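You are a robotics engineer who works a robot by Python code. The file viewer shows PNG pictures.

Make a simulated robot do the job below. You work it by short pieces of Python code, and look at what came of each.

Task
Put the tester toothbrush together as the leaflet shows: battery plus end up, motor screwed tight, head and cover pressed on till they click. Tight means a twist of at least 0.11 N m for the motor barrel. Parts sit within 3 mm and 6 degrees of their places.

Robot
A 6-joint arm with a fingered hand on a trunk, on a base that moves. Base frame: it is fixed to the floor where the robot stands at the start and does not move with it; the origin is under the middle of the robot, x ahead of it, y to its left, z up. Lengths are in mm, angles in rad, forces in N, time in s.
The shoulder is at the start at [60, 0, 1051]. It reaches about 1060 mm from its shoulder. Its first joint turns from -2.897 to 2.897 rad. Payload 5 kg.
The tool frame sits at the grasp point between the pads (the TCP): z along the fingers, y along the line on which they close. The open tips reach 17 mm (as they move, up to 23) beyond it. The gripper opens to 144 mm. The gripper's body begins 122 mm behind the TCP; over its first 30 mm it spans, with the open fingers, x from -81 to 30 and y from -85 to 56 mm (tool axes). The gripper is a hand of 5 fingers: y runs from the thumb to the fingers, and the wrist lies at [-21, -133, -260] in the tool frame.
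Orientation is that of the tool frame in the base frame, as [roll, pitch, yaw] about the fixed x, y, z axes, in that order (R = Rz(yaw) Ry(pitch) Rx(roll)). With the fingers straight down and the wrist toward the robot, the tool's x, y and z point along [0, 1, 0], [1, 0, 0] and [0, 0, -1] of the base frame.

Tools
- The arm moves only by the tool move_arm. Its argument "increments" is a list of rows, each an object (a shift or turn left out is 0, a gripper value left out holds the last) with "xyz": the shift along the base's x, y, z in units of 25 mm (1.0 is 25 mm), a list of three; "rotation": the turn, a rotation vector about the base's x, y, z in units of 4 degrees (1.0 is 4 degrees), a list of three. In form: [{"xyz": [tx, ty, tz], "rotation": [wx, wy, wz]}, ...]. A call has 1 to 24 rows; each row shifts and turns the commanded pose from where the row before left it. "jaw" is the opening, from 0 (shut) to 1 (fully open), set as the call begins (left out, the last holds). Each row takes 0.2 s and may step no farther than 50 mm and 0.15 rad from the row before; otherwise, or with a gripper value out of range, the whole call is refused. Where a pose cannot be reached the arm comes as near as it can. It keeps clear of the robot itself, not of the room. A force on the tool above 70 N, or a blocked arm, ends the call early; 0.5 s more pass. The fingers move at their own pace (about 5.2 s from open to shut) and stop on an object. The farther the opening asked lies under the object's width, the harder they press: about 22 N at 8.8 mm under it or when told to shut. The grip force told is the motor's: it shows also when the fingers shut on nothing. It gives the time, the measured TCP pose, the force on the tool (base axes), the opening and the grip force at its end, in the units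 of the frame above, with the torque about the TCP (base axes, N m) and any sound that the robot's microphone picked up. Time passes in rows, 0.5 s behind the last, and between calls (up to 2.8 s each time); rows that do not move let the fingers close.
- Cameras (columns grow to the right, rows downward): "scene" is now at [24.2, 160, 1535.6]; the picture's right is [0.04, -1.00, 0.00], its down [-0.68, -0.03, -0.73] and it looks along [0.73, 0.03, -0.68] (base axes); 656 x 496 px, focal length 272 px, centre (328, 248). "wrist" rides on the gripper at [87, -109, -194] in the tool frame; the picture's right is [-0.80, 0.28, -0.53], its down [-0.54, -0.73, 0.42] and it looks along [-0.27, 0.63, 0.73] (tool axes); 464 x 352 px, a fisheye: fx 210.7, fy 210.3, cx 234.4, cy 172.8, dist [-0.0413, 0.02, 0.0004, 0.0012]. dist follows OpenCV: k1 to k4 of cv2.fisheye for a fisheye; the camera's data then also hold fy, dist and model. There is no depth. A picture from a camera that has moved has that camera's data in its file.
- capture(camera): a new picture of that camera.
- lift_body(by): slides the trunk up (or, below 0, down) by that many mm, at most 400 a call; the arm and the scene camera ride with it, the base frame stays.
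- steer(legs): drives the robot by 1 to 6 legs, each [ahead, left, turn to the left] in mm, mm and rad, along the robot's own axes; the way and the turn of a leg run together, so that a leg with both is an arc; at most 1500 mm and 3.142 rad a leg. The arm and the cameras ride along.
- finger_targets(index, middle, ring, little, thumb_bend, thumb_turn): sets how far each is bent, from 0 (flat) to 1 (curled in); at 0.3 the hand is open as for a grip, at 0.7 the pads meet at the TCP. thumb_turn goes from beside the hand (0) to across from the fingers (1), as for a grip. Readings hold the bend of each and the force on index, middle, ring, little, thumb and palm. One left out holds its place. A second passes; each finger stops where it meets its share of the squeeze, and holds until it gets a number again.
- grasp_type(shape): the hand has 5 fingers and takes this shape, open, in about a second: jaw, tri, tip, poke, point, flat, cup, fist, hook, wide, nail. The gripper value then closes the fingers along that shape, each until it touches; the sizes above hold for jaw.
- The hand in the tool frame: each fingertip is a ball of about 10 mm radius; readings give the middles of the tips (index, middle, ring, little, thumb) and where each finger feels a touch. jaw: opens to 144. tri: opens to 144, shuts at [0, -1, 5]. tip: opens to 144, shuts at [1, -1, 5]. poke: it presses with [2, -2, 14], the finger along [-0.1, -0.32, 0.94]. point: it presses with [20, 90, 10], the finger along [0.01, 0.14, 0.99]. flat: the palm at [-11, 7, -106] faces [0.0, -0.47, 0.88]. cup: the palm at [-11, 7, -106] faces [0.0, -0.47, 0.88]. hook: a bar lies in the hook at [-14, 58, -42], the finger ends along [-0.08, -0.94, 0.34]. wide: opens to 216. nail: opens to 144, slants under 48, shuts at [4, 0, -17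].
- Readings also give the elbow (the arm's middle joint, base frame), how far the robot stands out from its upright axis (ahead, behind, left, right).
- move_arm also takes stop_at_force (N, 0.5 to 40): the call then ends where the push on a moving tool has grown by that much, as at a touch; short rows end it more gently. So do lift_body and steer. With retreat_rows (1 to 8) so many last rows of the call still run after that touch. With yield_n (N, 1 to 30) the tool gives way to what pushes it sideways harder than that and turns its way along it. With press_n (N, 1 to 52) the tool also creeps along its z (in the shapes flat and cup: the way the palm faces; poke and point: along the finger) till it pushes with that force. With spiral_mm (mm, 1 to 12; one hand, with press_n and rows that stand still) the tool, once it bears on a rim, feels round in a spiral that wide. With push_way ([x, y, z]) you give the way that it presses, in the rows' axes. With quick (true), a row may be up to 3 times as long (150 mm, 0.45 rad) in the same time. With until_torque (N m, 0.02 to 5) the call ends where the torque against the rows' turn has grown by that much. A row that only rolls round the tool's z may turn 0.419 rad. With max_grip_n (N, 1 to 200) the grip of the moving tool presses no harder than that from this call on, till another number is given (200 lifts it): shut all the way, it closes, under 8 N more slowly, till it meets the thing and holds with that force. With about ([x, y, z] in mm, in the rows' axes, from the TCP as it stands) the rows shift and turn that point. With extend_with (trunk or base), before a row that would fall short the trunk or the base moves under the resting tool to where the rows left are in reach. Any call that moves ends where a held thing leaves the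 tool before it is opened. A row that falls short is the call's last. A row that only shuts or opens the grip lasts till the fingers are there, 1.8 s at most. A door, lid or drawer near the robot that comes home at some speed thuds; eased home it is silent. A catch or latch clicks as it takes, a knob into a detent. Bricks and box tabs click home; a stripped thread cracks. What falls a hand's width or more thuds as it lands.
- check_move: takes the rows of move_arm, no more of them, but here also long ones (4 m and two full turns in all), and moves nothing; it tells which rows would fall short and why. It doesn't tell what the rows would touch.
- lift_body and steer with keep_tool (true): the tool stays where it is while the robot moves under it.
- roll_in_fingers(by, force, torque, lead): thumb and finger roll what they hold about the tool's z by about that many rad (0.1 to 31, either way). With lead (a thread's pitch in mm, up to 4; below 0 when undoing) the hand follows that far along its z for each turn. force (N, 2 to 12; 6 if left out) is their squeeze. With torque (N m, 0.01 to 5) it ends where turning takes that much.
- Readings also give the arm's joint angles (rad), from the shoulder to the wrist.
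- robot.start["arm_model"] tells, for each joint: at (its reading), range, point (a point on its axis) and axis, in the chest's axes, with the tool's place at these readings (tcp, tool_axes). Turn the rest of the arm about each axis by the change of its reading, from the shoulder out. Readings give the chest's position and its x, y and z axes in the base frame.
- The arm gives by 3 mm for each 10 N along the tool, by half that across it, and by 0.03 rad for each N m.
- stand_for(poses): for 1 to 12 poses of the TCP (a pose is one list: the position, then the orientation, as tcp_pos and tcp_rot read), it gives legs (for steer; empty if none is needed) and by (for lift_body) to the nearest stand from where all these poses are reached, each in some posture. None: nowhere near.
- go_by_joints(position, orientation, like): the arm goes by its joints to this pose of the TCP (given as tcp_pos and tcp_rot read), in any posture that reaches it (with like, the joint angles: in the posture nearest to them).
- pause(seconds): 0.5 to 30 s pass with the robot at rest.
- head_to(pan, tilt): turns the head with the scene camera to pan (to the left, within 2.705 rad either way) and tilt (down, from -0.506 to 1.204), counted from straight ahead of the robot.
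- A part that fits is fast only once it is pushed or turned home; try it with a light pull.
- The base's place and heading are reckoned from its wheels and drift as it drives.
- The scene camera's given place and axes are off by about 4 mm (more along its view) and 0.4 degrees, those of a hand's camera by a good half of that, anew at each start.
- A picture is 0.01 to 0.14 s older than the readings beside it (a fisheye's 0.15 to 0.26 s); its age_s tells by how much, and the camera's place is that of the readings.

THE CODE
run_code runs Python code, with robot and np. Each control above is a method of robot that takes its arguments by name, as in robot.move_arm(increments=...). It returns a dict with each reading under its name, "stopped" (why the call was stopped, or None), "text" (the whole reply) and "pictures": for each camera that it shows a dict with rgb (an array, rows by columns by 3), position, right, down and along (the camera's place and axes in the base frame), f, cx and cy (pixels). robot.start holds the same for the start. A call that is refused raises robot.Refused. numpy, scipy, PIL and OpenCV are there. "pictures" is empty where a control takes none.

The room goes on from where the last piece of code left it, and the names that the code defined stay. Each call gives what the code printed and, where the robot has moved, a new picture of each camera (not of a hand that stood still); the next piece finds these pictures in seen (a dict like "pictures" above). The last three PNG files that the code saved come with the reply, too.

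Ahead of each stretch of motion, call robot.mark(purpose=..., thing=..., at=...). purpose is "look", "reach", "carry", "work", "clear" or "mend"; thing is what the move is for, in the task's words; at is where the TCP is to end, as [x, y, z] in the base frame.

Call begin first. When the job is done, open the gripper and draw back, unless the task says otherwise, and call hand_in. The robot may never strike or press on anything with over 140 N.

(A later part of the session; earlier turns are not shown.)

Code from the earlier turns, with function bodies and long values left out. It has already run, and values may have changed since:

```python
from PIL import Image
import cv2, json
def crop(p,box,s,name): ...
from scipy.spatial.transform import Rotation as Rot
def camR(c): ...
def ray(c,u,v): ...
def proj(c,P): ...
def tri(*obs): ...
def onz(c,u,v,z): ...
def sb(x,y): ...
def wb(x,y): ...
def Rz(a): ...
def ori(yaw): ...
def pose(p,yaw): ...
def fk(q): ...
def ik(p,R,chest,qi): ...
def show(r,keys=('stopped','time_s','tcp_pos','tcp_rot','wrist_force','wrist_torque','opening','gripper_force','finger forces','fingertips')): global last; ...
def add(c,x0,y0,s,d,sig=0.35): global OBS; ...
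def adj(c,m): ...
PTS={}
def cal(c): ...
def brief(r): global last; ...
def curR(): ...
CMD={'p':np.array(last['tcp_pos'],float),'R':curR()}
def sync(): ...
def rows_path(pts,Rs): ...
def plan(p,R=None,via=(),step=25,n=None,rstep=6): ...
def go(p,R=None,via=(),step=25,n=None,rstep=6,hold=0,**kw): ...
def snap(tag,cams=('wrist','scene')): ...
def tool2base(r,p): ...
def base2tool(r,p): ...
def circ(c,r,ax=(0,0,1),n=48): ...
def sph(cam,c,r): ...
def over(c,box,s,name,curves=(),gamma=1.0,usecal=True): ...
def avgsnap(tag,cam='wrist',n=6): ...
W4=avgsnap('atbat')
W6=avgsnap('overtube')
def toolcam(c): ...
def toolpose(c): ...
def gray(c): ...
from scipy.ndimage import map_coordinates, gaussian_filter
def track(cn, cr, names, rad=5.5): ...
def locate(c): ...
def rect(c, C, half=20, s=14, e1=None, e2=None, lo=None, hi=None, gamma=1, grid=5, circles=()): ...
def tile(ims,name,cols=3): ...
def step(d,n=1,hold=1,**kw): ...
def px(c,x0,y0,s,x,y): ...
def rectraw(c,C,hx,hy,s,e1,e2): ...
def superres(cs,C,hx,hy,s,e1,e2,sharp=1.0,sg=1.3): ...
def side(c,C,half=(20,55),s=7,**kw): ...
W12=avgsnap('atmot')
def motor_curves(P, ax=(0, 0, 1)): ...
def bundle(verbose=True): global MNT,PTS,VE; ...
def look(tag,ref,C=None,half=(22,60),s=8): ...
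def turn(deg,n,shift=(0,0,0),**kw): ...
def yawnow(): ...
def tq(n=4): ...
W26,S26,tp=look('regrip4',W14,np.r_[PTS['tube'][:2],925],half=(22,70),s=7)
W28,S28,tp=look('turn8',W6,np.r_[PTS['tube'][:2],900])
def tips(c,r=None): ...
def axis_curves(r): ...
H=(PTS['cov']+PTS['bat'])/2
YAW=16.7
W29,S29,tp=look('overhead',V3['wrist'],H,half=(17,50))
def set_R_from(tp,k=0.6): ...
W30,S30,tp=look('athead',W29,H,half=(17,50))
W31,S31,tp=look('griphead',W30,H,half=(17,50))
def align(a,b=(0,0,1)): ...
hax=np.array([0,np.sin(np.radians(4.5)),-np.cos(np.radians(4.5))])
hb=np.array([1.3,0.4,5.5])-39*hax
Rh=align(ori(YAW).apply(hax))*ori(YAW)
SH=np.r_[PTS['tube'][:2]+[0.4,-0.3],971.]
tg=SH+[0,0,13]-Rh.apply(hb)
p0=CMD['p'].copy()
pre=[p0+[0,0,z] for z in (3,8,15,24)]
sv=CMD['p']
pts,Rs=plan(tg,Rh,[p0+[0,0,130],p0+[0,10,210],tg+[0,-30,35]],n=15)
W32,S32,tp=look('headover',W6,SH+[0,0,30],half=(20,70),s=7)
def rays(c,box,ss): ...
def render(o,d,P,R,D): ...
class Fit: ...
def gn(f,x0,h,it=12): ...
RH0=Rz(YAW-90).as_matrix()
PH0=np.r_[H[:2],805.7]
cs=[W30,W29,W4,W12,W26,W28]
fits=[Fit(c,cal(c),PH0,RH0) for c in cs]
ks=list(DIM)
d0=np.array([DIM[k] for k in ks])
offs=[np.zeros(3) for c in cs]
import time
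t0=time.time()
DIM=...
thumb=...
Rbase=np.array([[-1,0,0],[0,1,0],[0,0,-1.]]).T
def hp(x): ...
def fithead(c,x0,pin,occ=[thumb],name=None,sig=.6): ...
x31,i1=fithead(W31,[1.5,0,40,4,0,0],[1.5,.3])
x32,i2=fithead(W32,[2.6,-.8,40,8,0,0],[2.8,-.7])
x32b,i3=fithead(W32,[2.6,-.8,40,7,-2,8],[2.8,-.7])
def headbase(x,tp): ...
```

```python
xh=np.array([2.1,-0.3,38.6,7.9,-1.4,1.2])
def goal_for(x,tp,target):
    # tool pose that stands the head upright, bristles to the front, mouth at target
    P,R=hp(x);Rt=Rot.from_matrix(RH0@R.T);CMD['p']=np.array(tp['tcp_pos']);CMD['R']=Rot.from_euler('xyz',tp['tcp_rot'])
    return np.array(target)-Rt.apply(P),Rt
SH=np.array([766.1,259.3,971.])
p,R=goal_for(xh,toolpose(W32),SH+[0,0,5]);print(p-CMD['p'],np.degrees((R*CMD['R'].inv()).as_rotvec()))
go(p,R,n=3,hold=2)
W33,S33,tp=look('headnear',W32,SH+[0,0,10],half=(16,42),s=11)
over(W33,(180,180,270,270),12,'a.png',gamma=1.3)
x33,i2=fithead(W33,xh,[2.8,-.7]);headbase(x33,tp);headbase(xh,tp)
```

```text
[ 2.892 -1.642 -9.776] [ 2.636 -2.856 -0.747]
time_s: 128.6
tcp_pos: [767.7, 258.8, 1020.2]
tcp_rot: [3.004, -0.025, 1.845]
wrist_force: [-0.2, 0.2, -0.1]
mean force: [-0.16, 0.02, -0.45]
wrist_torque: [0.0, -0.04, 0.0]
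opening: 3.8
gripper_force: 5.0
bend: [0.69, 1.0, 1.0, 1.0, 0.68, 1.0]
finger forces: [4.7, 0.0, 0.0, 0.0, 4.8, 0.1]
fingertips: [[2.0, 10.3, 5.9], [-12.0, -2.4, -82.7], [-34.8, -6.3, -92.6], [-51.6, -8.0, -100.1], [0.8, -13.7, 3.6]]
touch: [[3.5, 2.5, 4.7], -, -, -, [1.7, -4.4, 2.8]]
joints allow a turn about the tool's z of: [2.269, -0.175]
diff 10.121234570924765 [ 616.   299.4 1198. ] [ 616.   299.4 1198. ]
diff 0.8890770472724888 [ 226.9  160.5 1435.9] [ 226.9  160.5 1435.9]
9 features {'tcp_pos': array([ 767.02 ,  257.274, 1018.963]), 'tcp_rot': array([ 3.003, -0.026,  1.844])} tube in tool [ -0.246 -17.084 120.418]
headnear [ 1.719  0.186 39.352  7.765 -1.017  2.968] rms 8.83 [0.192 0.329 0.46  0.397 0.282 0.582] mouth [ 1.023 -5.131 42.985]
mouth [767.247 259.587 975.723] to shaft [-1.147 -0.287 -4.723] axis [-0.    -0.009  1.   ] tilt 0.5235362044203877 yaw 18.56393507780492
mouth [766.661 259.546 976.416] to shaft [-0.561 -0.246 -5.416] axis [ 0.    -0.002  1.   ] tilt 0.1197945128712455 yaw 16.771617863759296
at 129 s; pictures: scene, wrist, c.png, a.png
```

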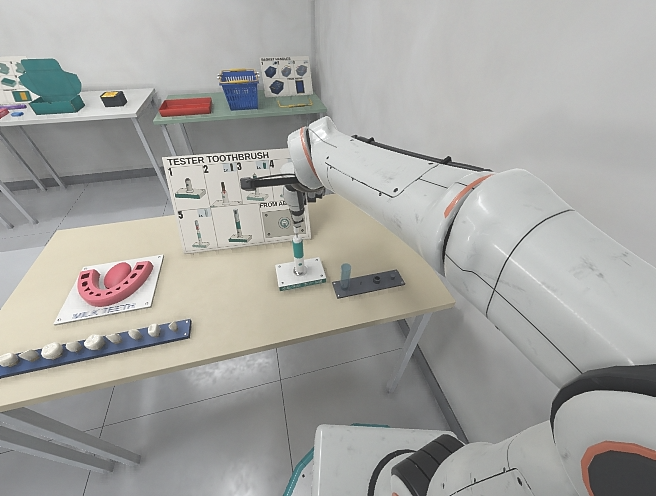

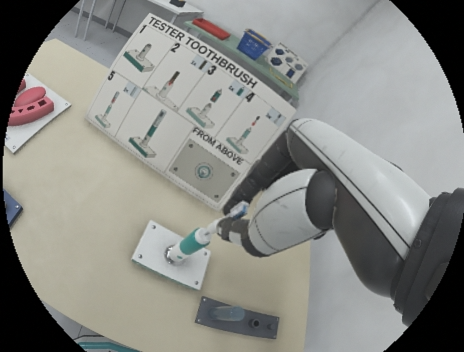

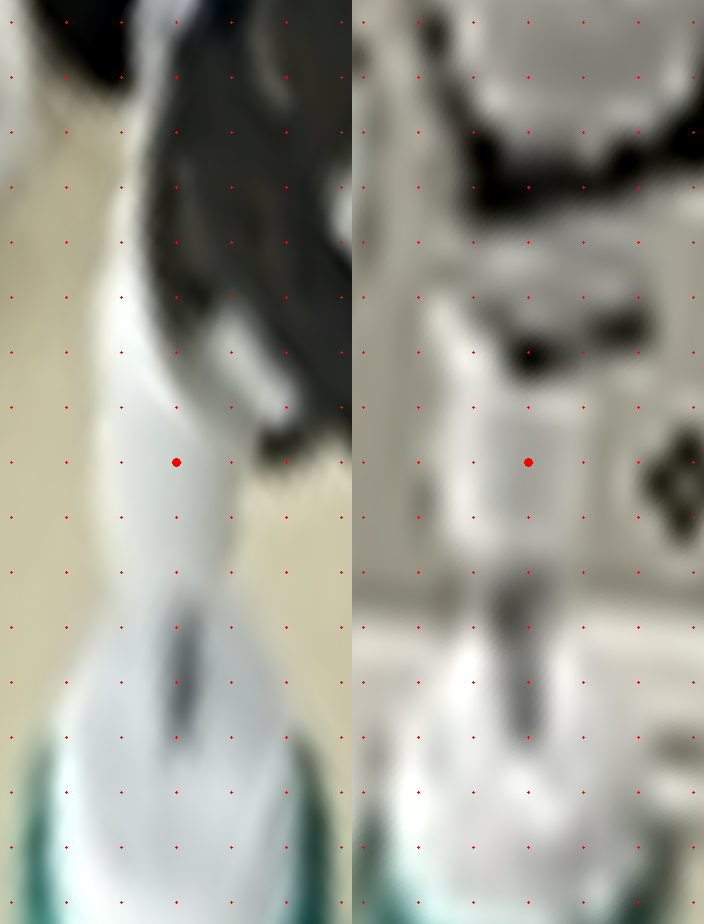

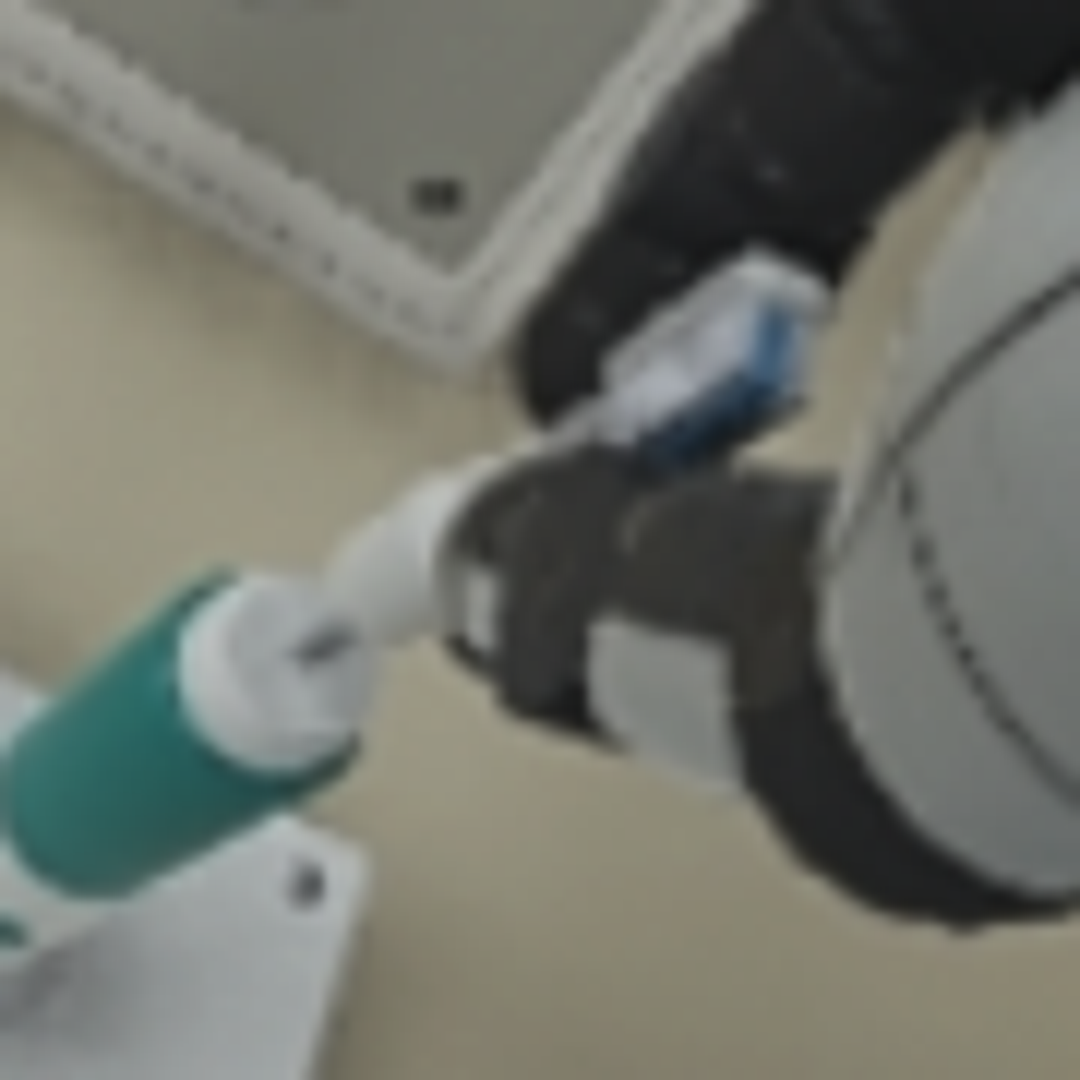

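```python
step([-1.0,-1.3,-3],n=1,hold=2)
W34,S34,tp=look('headnear2',W32,SH+[0,0,10],half=(16,42),s=11)
headbase(xh,tp)
```

```text
time_s: 129.3
tcp_pos: [765.9, 256.7, 1016.8]
tcp_rot: [3.004, -0.025, 1.845]
wrist_force: [0.3, -1.1, -0.5]
mean force: [0.19, -0.03, -0.06]
wrist_torque: [-0.02, 0.01, 0.0]
opening: 3.8
gripper_force: 5.2
bend: [0.69, 1.0, 1.0, 1.0, 0.68, 1.0]
finger forces: [4.6, 0.1, 0.1, 0.1, 4.8, 0.0]
fingertips: [[2.0, 10.3, 5.9], [-12.0, -2.4, -82.7], [-34.8, -6.3, -92.6], [-51.6, -8.0, -100.1], [0.8, -13.7, 3.6]]
touch: [[3.2, 2.9, 5.3], -, -, -, [2.2, -4.8, 2.9]]
joints allow a turn about the tool's z of: [2.269, 0.0]
diff 3.8520686389759664 [ 614.   299.1 1196.4] [ 614.   299.1 1196.4]
diff 0.8903002475085234 [ 226.9  160.5 1435.9] [ 226.9  160.5 1435.9]
9 features {'tcp_pos': array([ 765.439,  256.27 , 1016.804]), 'tcp_rot': array([ 3.004, -0.026,  1.843])} tube in tool [  0.4   -14.909 118.555]
mouth [765.05  258.516 974.257] to shaft [ 1.05   0.784 -3.257] axis [ 0.001 -0.001  1.   ] tilt 0.10019946578495076 yaw 16.70410022481805
at 129 s; pictures: scene, wrist, c.png
```

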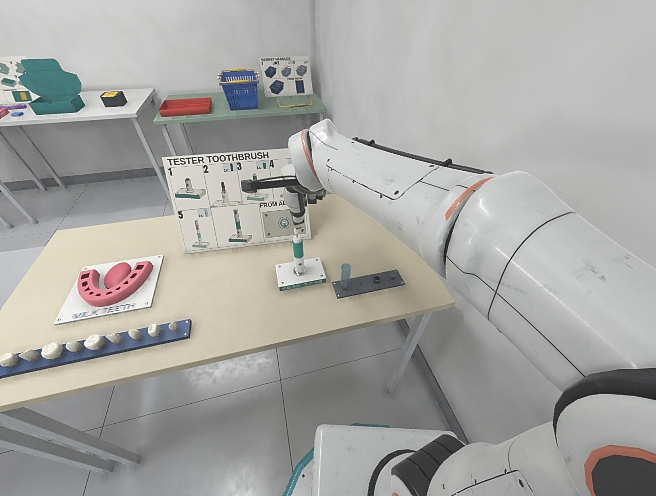

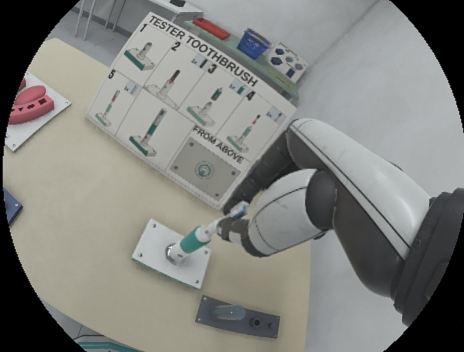

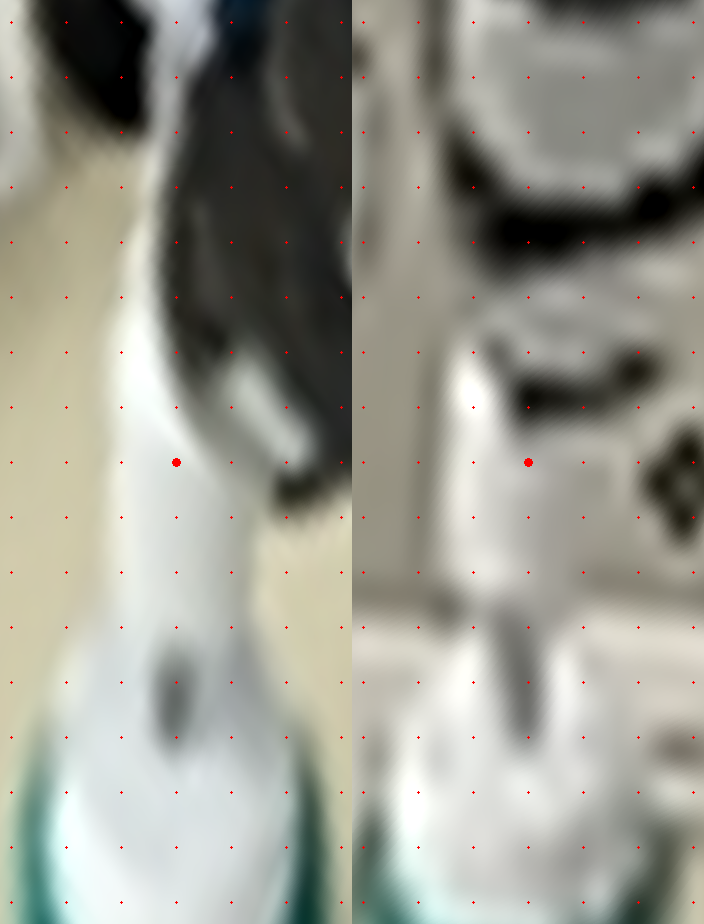

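```python
rows=[{'xyz':[.8/25,.5/25,-1/25]}]+[{'xyz':[0,0,-1.5/25]}]*4+[{'xyz':[0,0,-2/25]}]*6
brief(robot.move_arm(increments=rows,stop_at_force=2.5));sync()
W35,S35,tp=look('headon',W32,SH+[0,0,15],half=(16,60),s=8)
over(W35,(180,180,270,270),12,'a.png',gamma=1.0)
x35,i2=fithead(W35,xh,[2.8,-.7]);headbase(x35,tp);headbase(xh,tp)
```

```text
time_s: 131.3
tcp_pos: [767.3, 257.0, 1009.4]
tcp_rot: [3.004, -0.025, 1.845]
wrist_force: [0.1, -0.7, 1.0]
wrist_torque: [-0.02, 0.04, -0.03]
opening: 1.9
gripper_force: 8.4
bend: [0.68, 1.0, 1.0, 1.0, 0.69, 1.0]
finger forces: [6.9, 0.1, 0.0, 0.1, 7.5, 0.0]
fingertips: [[2.0, 10.3, 5.9], [-12.0, -2.4, -82.7], [-34.8, -6.3, -92.6], [-51.6, -8.0, -100.1], [0.9, -12.4, 3.2]]
touch: [[3.9, 3.6, 4.4], -, -, -, [3.8, -3.9, 3.2]]
joints allow a turn about the tool's z of: [2.269, 0.0]
stopped in row 7: the force on the tool changed by as much as was asked; the commanded pose now lies on the row's line, as far along as the tool got
diff 9.16627889890282 [ 616.1  297.8 1188.4] [ 616.1  297.8 1188.4]
diff 0.8868263178599528 [ 226.8  160.5 1435.9] [ 226.8  160.5 1435.9]
9 features {'tcp_pos': array([ 767.077,  255.774, 1009.106]), 'tcp_rot': array([ 3.005, -0.026,  1.844])} tube in tool [  1.524 -15.154 110.776]
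headon [ 2.142  0.078 37.669  7.23  -0.6    0.864] rms 9.13 [0.199 0.326 0.436 0.344 0.246 0.551] mouth [ 1.749 -4.662 41.367]
mouth [767.274 258.767 967.548] to shaft [-1.174  0.533  3.452] axis [-0.005 -0.018  1.   ] tilt 1.058255284452701 yaw 16.468912398168893
mouth [766.639 258.004 966.558] to shaft [-0.539  1.296  4.442] axis [ 0.002 -0.001  1.   ] tilt 0.13505245166558935 yaw 16.759274266818426
at 131 s; pictures: scene, wrist, c.png, a.png
```

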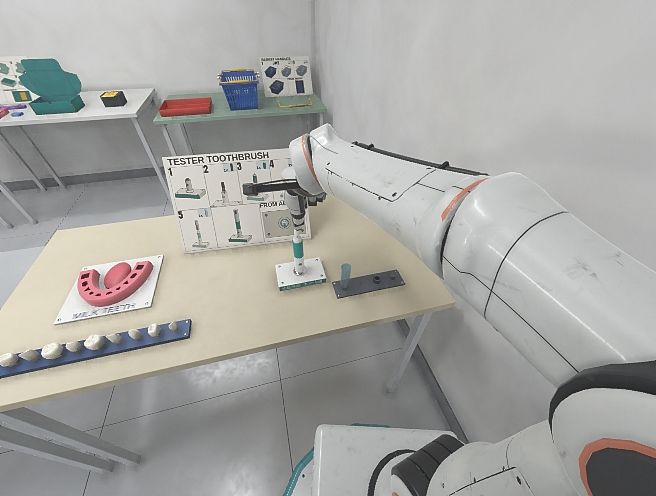

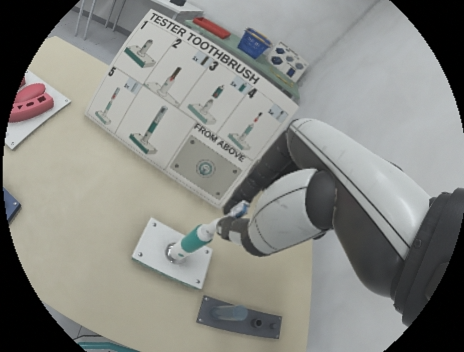

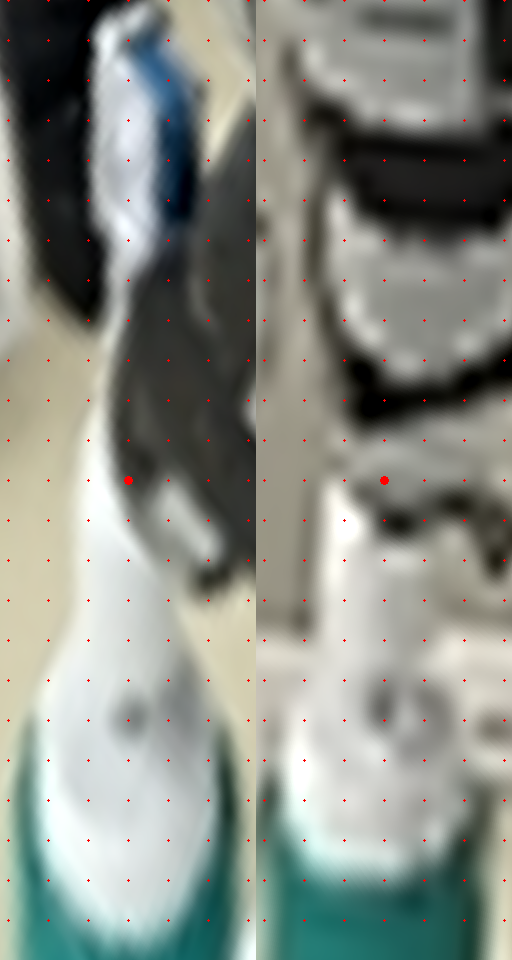

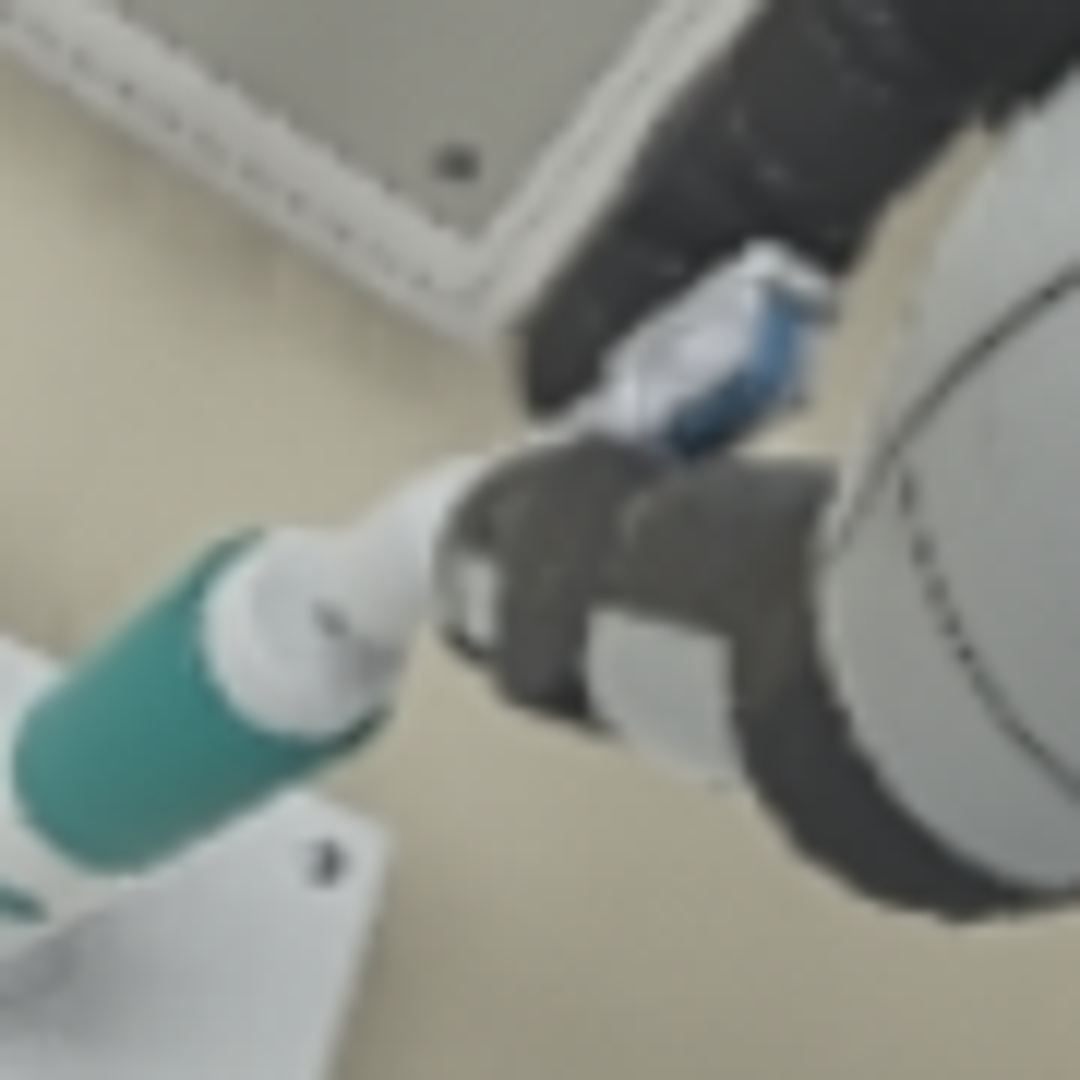

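```python
robot.mark(purpose='work',thing='brush head',at=[766.5,256.7,997])
rows=[{'xyz':[-.5/25,.9/25,-.6/25]}]+[{'xyz':[0,0,-1.2/25]}]*10
brief(robot.move_arm(increments=rows,stop_at_force=5));sync()
W36,S36,tp=look('headon2',W32,SH+[0,0,15],half=(16,60),s=8)
over(W36,(180,180,270,270),12,'a.png',gamma=1.0)
x36,i2=fithead(W36,x35,[3.5,-.3]);headbase(x36,tp)
```

```text
time_s: 133.6
tcp_pos: [766.3, 257.5, 1004.6]
tcp_rot: [3.004, -0.025, 1.845]
wrist_force: [-0.3, -0.7, 2.0]
wrist_torque: [-0.01, -0.01, -0.02]
opening: 3.5
gripper_force: 12.3
bend: [0.69, 1.0, 1.0, 1.0, 0.68, 1.0]
finger forces: [10.3, 0.1, 0.0, 0.0, 10.8, 0.0]
fingertips: [[2.0, 10.3, 5.9], [-12.0, -2.4, -82.7], [-35.9, -5.7, -92.9], [-52.0, -7.8, -101.1], [0.5, -13.0, 4.0]]
touch: [[3.6, 1.9, 5.2], -, -, -, [1.7, -4.8, 2.5]]
joints allow a turn about the tool's z of: [2.443, 0.0]
stopped in row 9: the force on the tool changed by as much as was asked; the commanded pose now lies on the row's line, as far along as the tool got
diff 2.5214313120428424 [ 615.3  298.9 1182.3] [ 615.3  298.9 1182.3]
diff 0.8892051042486231 [ 226.8  160.4 1435.8] [ 226.8  160.4 1435.8]
9 features {'tcp_pos': array([ 766.216,  257.003, 1003.508]), 'tcp_rot': array([ 3.004, -0.026,  1.844])} tube in tool [  0.224 -14.062 105.241]
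headon2 [ 1.661  0.031 38.452  6.86  -2.861  1.708] rms 8.69 [0.187 0.343 0.51  0.37  0.245 0.573] mouth [-0.253 -4.559 42.128]
mouth [767.207 258.171 961.161] to shaft [-1.107  1.129  9.839] axis [-0.024  0.018  1.   ] tilt 1.6960586978222232 yaw 17.12637833436956
at 134 s; pictures: scene, wrist, c.png, a.png
```

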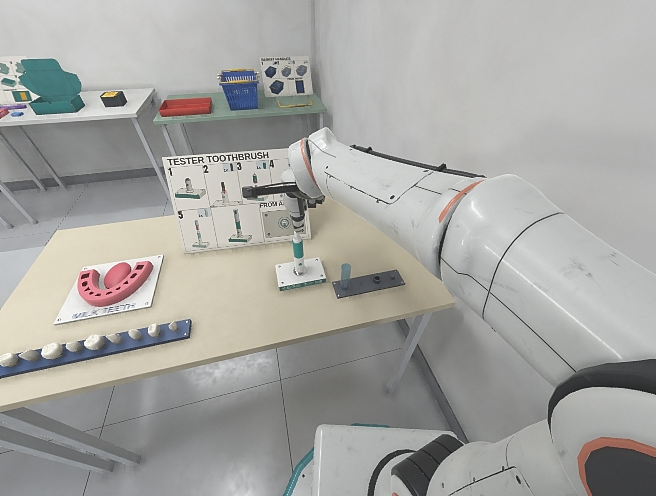

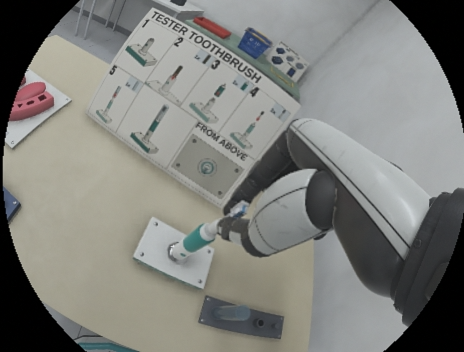

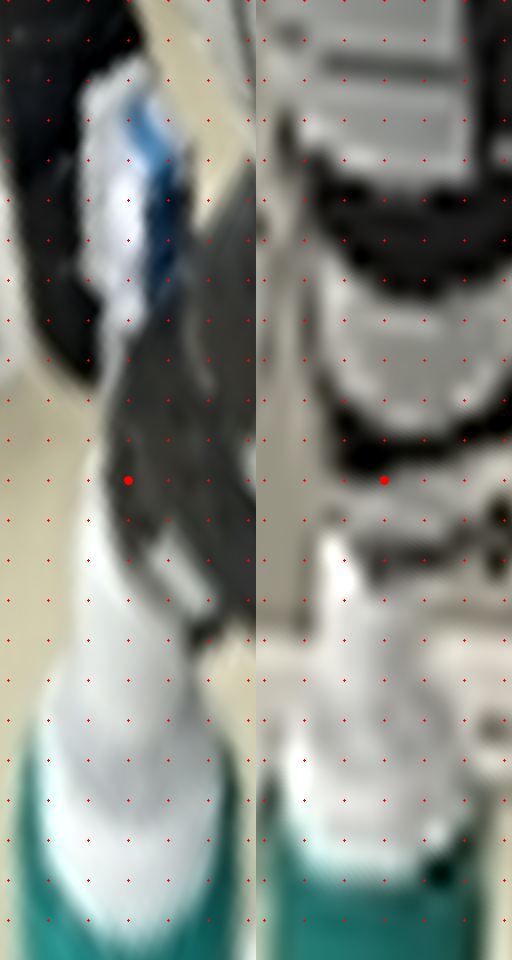

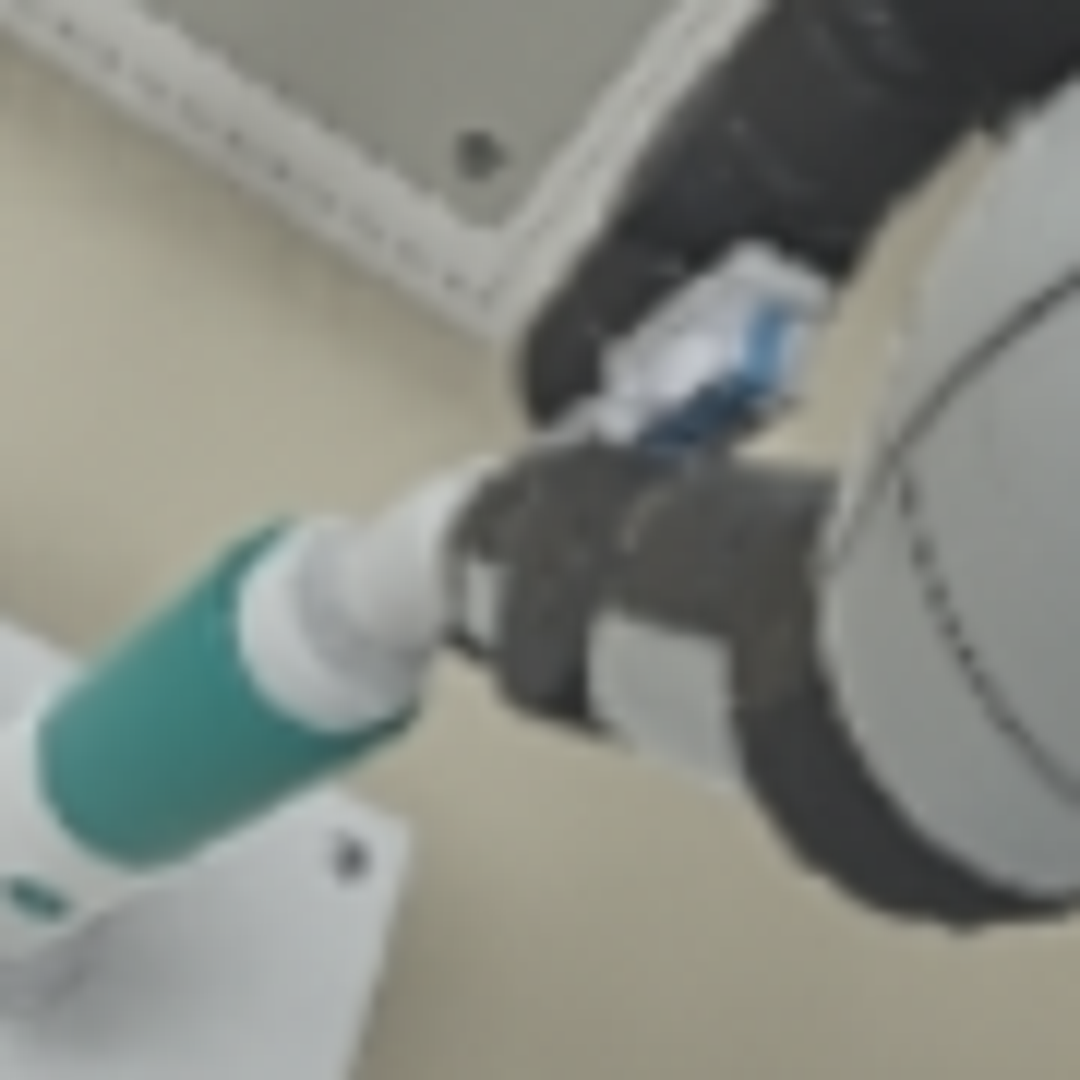

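```python
rows=[{'xyz':[.4/25,-.4/25,-1/25]}]+[{'xyz':[0,0,-1.2/25]}]*12
brief(robot.move_arm(increments=rows,stop_at_force=13,max_grip_n=18));sync()
W37,S37,tp=look('headon3',W32,SH+[0,0,15],half=(16,60),s=8)
over(W37,(180,180,270,270),12,'a.png',gamma=1.0)
x37,i2=fithead(W37,x36,[2.8,-.7]);headbase(x37,tp)
```

```text
time_s: 137.0
tcp_pos: [766.6, 257.8, 997.3]
tcp_rot: [2.995, -0.028, 1.846]
wrist_force: [-1.8, -0.6, 3.8]
wrist_torque: [0.03, 0.06, 0.04]
opening: 3.9
gripper_force: 18.2
bend: [0.7, 1.0, 1.0, 1.0, 0.69, 1.0]
finger forces: [15.6, 0.1, 0.0, 0.0, 17.6, 0.0]
fingertips: [[3.8, 8.8, 5.3], [-12.0, -2.4, -82.7], [-35.9, -5.7, -92.9], [-52.0, -7.8, -101.1], [0.9, -11.9, 4.2]]
touch: [[3.2, 2.0, 3.5], -, -, -, [2.8, -4.0, 4.2]]
joints allow a turn about the tool's z of: [2.443, 0.0]
heard: snap
stopped in row 13: the force on the tool changed by as much as was asked; the commanded pose now lies on the row's line, as far along as the tool got
diff 1.0562487754702194 [ 613.6  297.  1175. ] [ 613.6  297.  1175. ]
diff 0.8879921485706792 [ 226.5  160.3 1435.8] [ 226.5  160.3 1435.8]
9 features {'tcp_pos': array([766.678, 256.102, 997.3  ]), 'tcp_rot': array([ 2.997, -0.029,  1.844])} tube in tool [  1.148 -14.103  99.   ]
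headon3 [ 2.331  0.212 36.587  6.564 -3.211  4.081] rms 10.08 [0.191 0.34  0.525 0.385 0.263 0.607] mouth [ 0.286 -3.968 40.29 ]
mouth [768.103 257.998 956.884] to shaft [-2.003  1.302 14.116] axis [-0.036  0.018  0.999] tilt 2.326850509475206 yaw 19.49575130800416
at 137 s; pictures: scene, wrist, c.png, a.png
```

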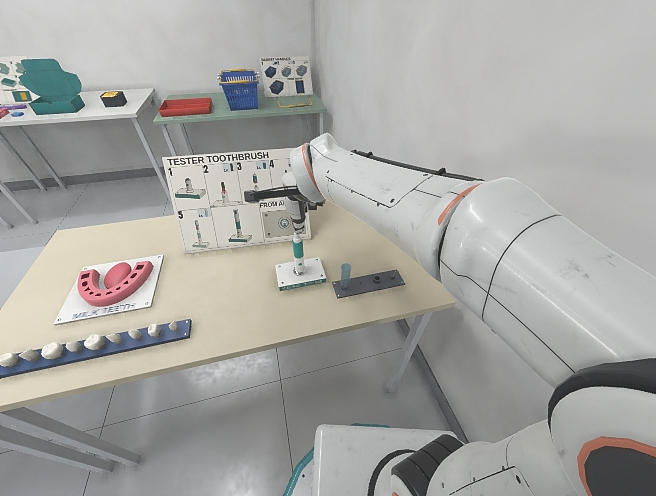

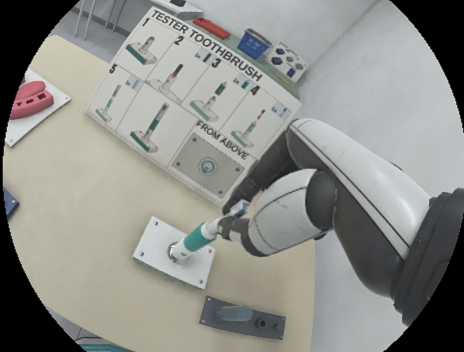

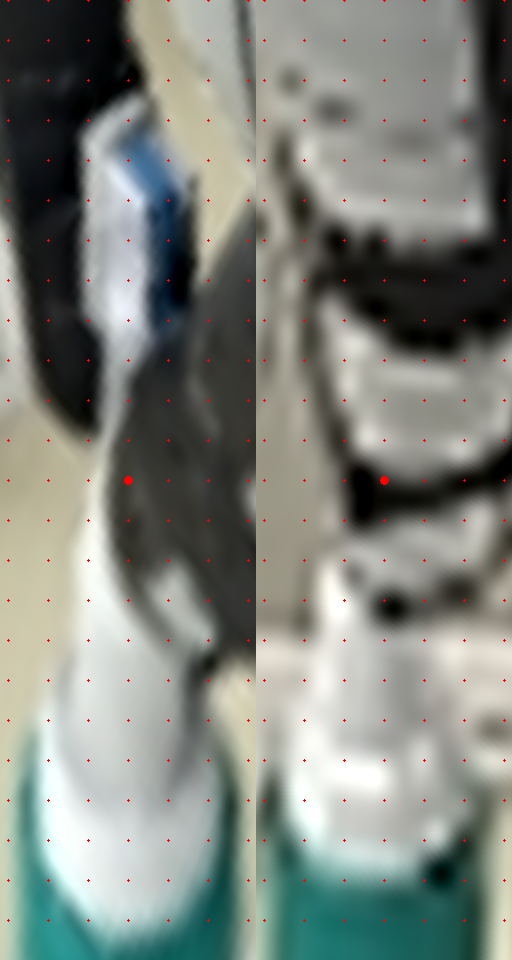

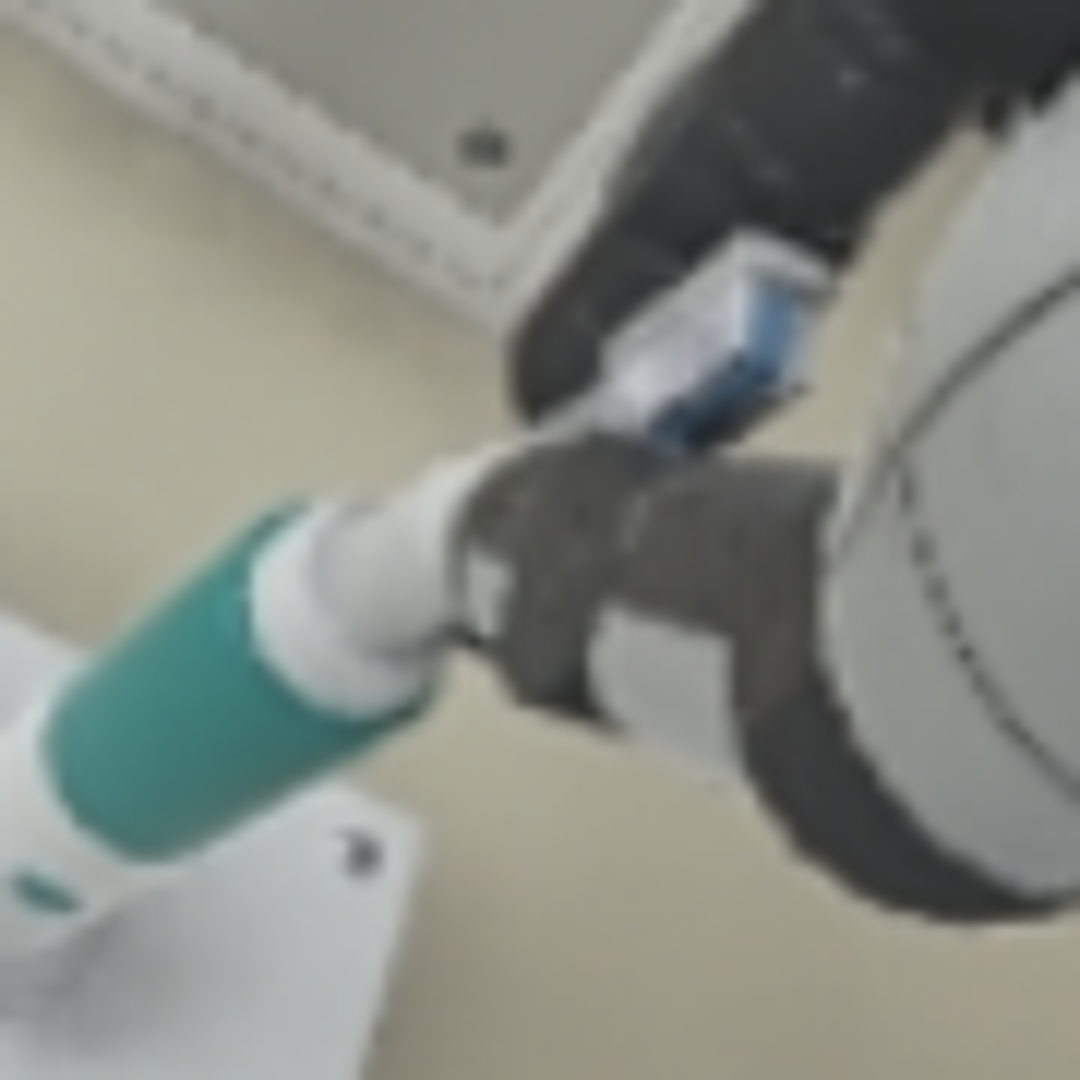

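```python
rows=[{'xyz':[-.2/25,0,1.6/25]}]*3+[{'xyz':[0,0,0]}]*2
brief(robot.move_arm(increments=rows,max_grip_n=12));sync()
```

```text
time_s: 138.4
tcp_pos: [767.2, 256.0, 998.4]
tcp_rot: [2.999, -0.029, 1.846]
wrist_force: [0.1, 0.2, -4.5]
mean force: [0.23, 0.14, -4.15]
wrist_torque: [-0.02, 0.0, 0.02]
opening: 2.4
gripper_force: 12.2
bend: [0.7, 1.0, 1.0, 1.0, 0.69, 1.0]
finger forces: [9.2, 0.0, 0.0, 0.1, 10.3, 0.1]
fingertips: [[1.9, 9.3, 6.3], [-12.1, -3.6, -84.0], [-36.1, -4.7, -92.7], [-52.0, -7.8, -101.1], [0.9, -12.7, 3.3]]
touch: [[3.3, 1.5, 4.8], -, -, -, [2.9, -4.9, 1.5]]
joints allow a turn about the tool's z of: [2.443, 0.0]
at 138 s; pictures: scene, wrist
```

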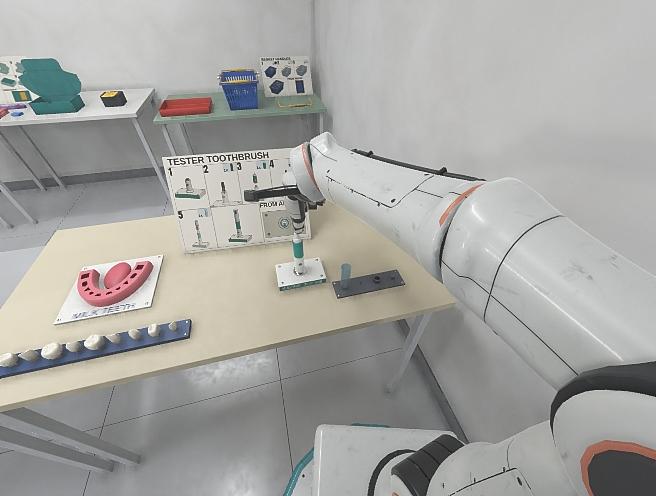

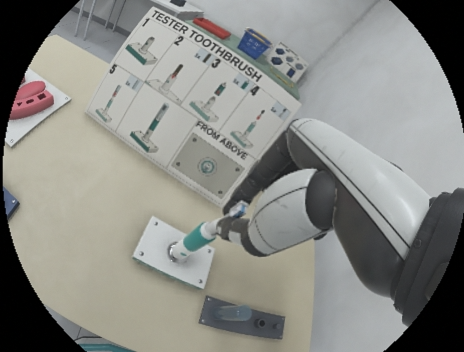

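```python
CMD['p']=np.array([766.7,256.1,1001.]);p0=CMD['p'].copy();R1=CMD['R']
robot.mark(purpose='clear',thing='brush head',at=(p0+[0,0,60]).tolist())
zs=(-2,-2.2,-2.3,-2,2,12,28,46,60);rv=(ori(YAW)*R1.inv()).as_rotvec()
pts=[p0+[0,0,z] for z in zs];Rs=[Rot.from_rotvec(rv*max(0,z)/60)*R1 for z in zs]
brief(robot.move_arm(increments=rows_path(pts,Rs)+[{'xyz':[0,0,0]}],jaw=0.34));CMD['p']=pts[-1];CMD['R']=Rs[-1]
W38,S38,tp=look('headdone',W32,SH+[0,0,15],half=(16,60),s=8)
def fitseated(c,occ=None):
    P0=np.r_[SH[:2],957.];dv=P0+[0,0,40]-cal(c)['position'];B=np.linalg.svd(dv[None])[2][1:]
    g=lambda x:(P0+x[:2]@B,Rot.from_rotvec(np.radians(x[2:5])).as_matrix()@RH0)
    ft=Fit(c,cal(c),P0,RH0,occ=occ);x=np.zeros(5)
    for k in range(3):
        x,e,sd=gn(lambda x:ft.res(*g(x)),x,[.3,.3,.6,.6,2.5],8);ft.setbg(*g(x))
    print(c['tag'],'mouth',g(x)[0],'tilt x,y / turn',x[2:],e,sd);return ft.show(*g(x),9)
over(W38,(170,180,260,270),12,'a.png',gamma=1.0)
tile(fitseated(W38),'b.png')
```

```text
time_s: 141.1
tcp_pos: [765.0, 257.6, 1061.5]
tcp_rot: [3.141, -0.002, 1.863]
wrist_force: [0.8, 0.6, -0.2]
wrist_torque: [0.01, -0.02, 0.0]
opening: 49.7
gripper_force: 0.1
bend: [0.56, 0.93, 0.95, 0.96, 0.56, 1.0]
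finger forces: [0.0, 0.0, 0.1, 0.0, 0.0, 0.1]
fingertips: [[-0.5, 35.3, 6.5], [-12.5, -5.5, -66.7], [-33.9, -9.2, -78.9], [-52.0, -12.1, -87.3], [0.3, -36.0, 4.1]]
joints allow a turn about the tool's z of: [1.745, -1.92]
diff 10.644988407784744 [ 637.6  309.1 1255.8] [ 637.6  309.1 1255.8]
diff 0.8872627360346184 [ 227.   160.6 1435.9] [ 227.   160.6 1435.9]
9 features {'tcp_pos': array([ 765.584,  257.02 , 1061.638]), 'tcp_rot': array([-3.14 , -0.002,  1.863])} tube in tool [  2.42    1.435 164.266]
headdone mouth [765.499 259.586 956.649] tilt x,y / turn [0.267 0.746 1.977] 4.406144787525132 [0.157 0.247 0.166 0.254 0.825]
at 141 s; pictures: scene, wrist, c.png, a.png, b.png
```

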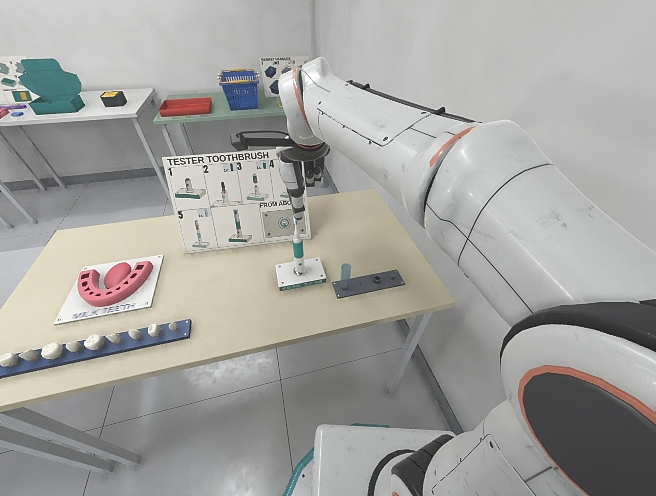

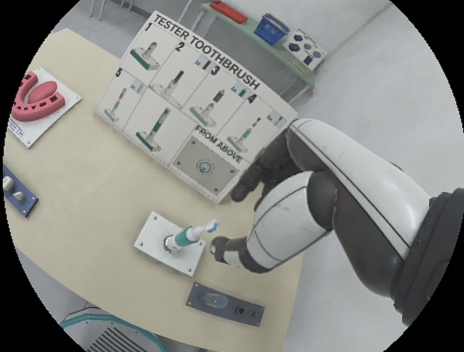

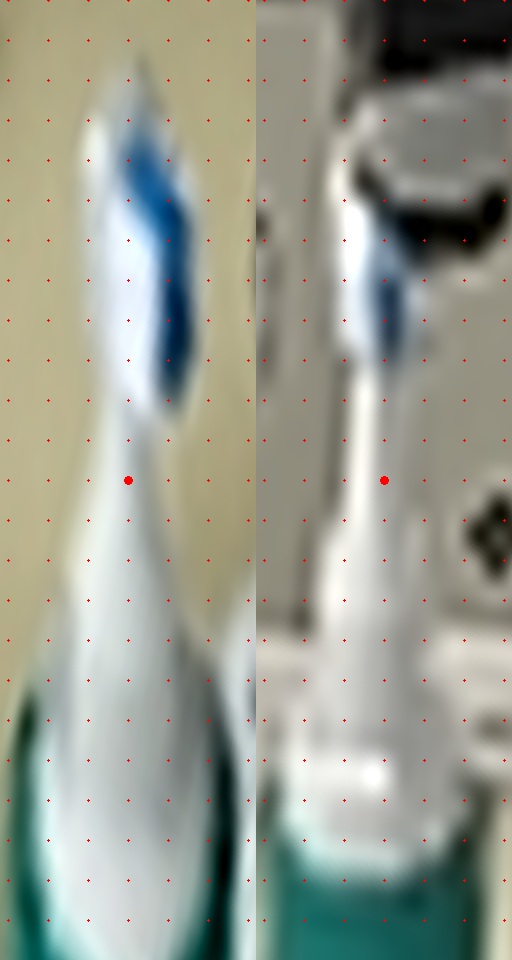

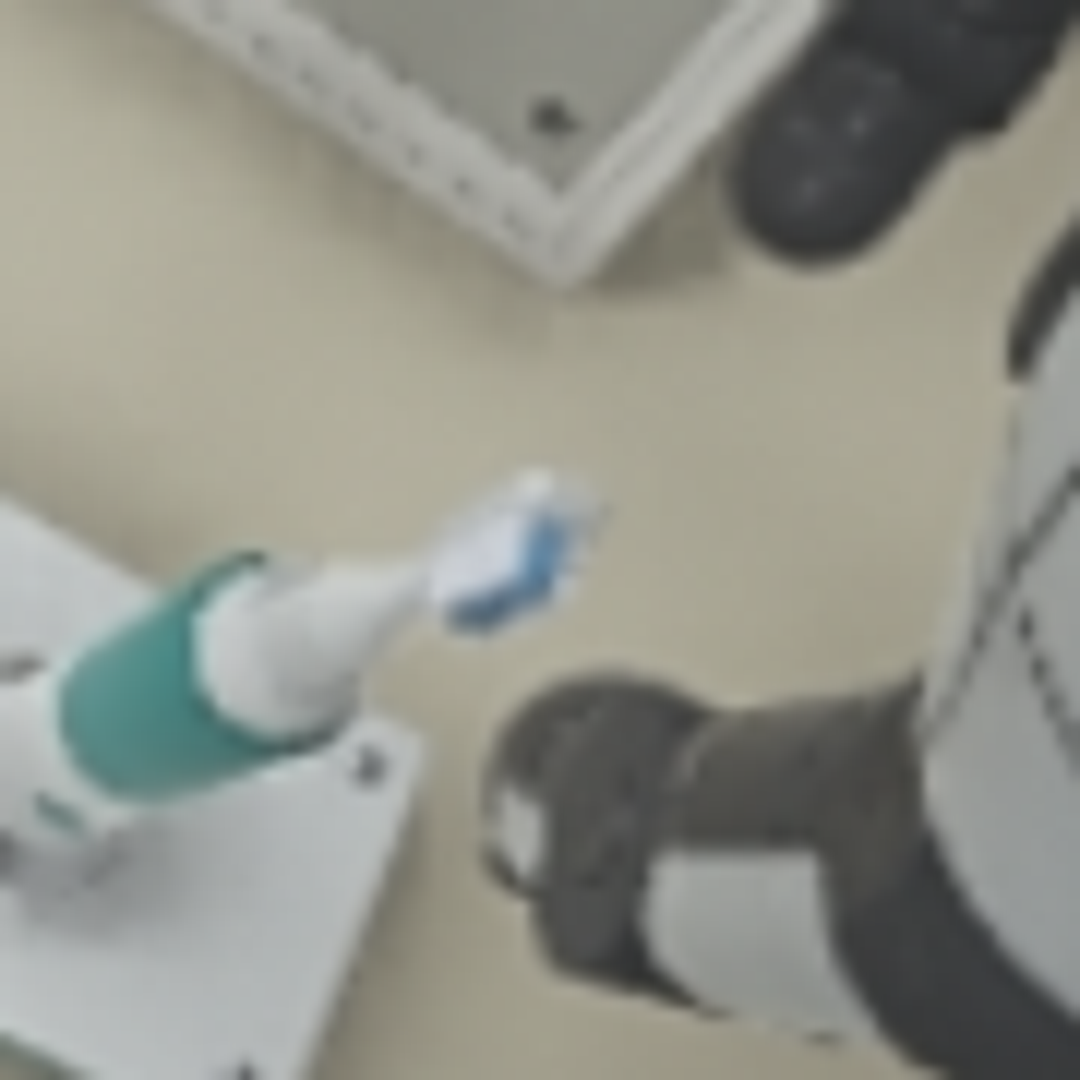

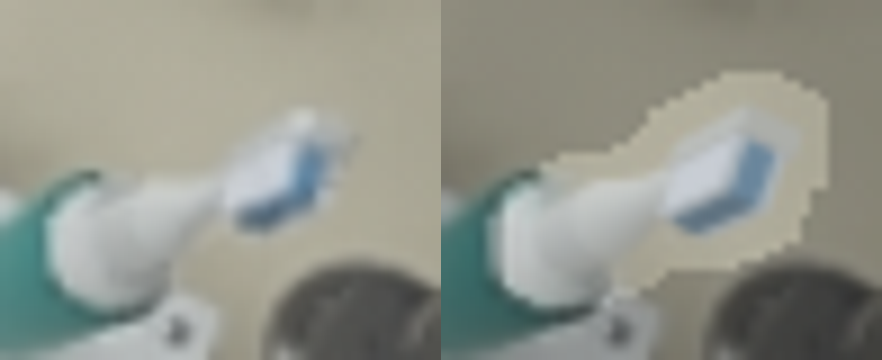

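```python
CMD['p']=np.array(tp['tcp_pos']);CMD['R']=ori(YAW)
CV=PTS['cov'].copy()
tgt=np.r_[CV[:2],877]-ori(YAW).apply([0.6,-1.2,0])
robot.mark(purpose='reach',thing='cover',at=tgt.tolist())
via=[[742,185,1072],tgt+[0,0,190],tgt+[0,0,130],tgt+[0,0,60]]
print(np.array(plan(tgt,None,via,n=13)[0]))
go(tgt,via=via,n=13,hold=2)
W39,S39,tp=look('atcover',W29,np.r_[CV[:2],850],half=(20,65),s=7)
print('cover top in tool',base2tool(tp,CV))
over(W39,(170,180,260,270),12,'a.png',[circ(CV,14),circ(np.r_[CV[:2],805.5],14)],gamma=.8)
tile([side(c,SH+[0,0,15],half=(16,60),s=8) for c in (W39,S39)],'b.png')
```

```text
[[ 761.543  244.646 1063.242]
 [ 756.264  228.381 1064.668]
 [ 749.868  208.543 1064.877]
 [ 742.632  185.937 1061.795]
 [ 735.304  162.885 1051.721]
 [ 729.559  144.689 1031.794]
 [ 726.344  134.455 1005.693]
 [ 724.864  129.727  978.346]
 [ 724.262  127.798  952.09 ]
 [ 724.057  127.138  928.129]
 [ 724.004  126.97   907.278]
 [ 723.997  126.945  890.116]
 [ 723.996  126.944  877.   ]]
time_s: 144.2
tcp_pos: [723.6, 125.3, 876.1]
tcp_rot: [-3.14, -0.001, 1.863]
wrist_force: [-0.4, 0.2, -0.7]
mean force: [-0.15, -0.25, -0.63]
wrist_torque: [-0.04, 0.01, -0.01]
opening: 49.7
gripper_force: 0.0
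bend: [0.56, 0.93, 0.95, 0.96, 0.56, 1.0]
finger forces: [0.1, 0.1, 0.0, 0.0, 0.1, 0.1]
fingertips: [[-0.5, 35.3, 6.5], [-12.5, -5.5, -66.7], [-33.9, -9.2, -78.9], [-52.0, -12.1, -87.3], [0.3, -36.0, 4.1]]
joints allow a turn about the tool's z of: [0.0, 0.0]
diff 22.475662470611287 [ 596.4  175.8 1070.5] [ 596.4  175.8 1070.5]
diff 0.8879993197613427 [ 226.8  160.1 1435.9] [ 226.8  160.1 1435.9]
11 features {'tcp_pos': array([723.847, 125.533, 876.228]), 'tcp_rot': array([-3.137, -0.003,  1.865])} tube in tool [116.64   79.121 -21.078]
cover top in tool [  1.974  -0.724 -18.724]
at 144 s; pictures: scene, wrist, c.png, a.png, b.png
```

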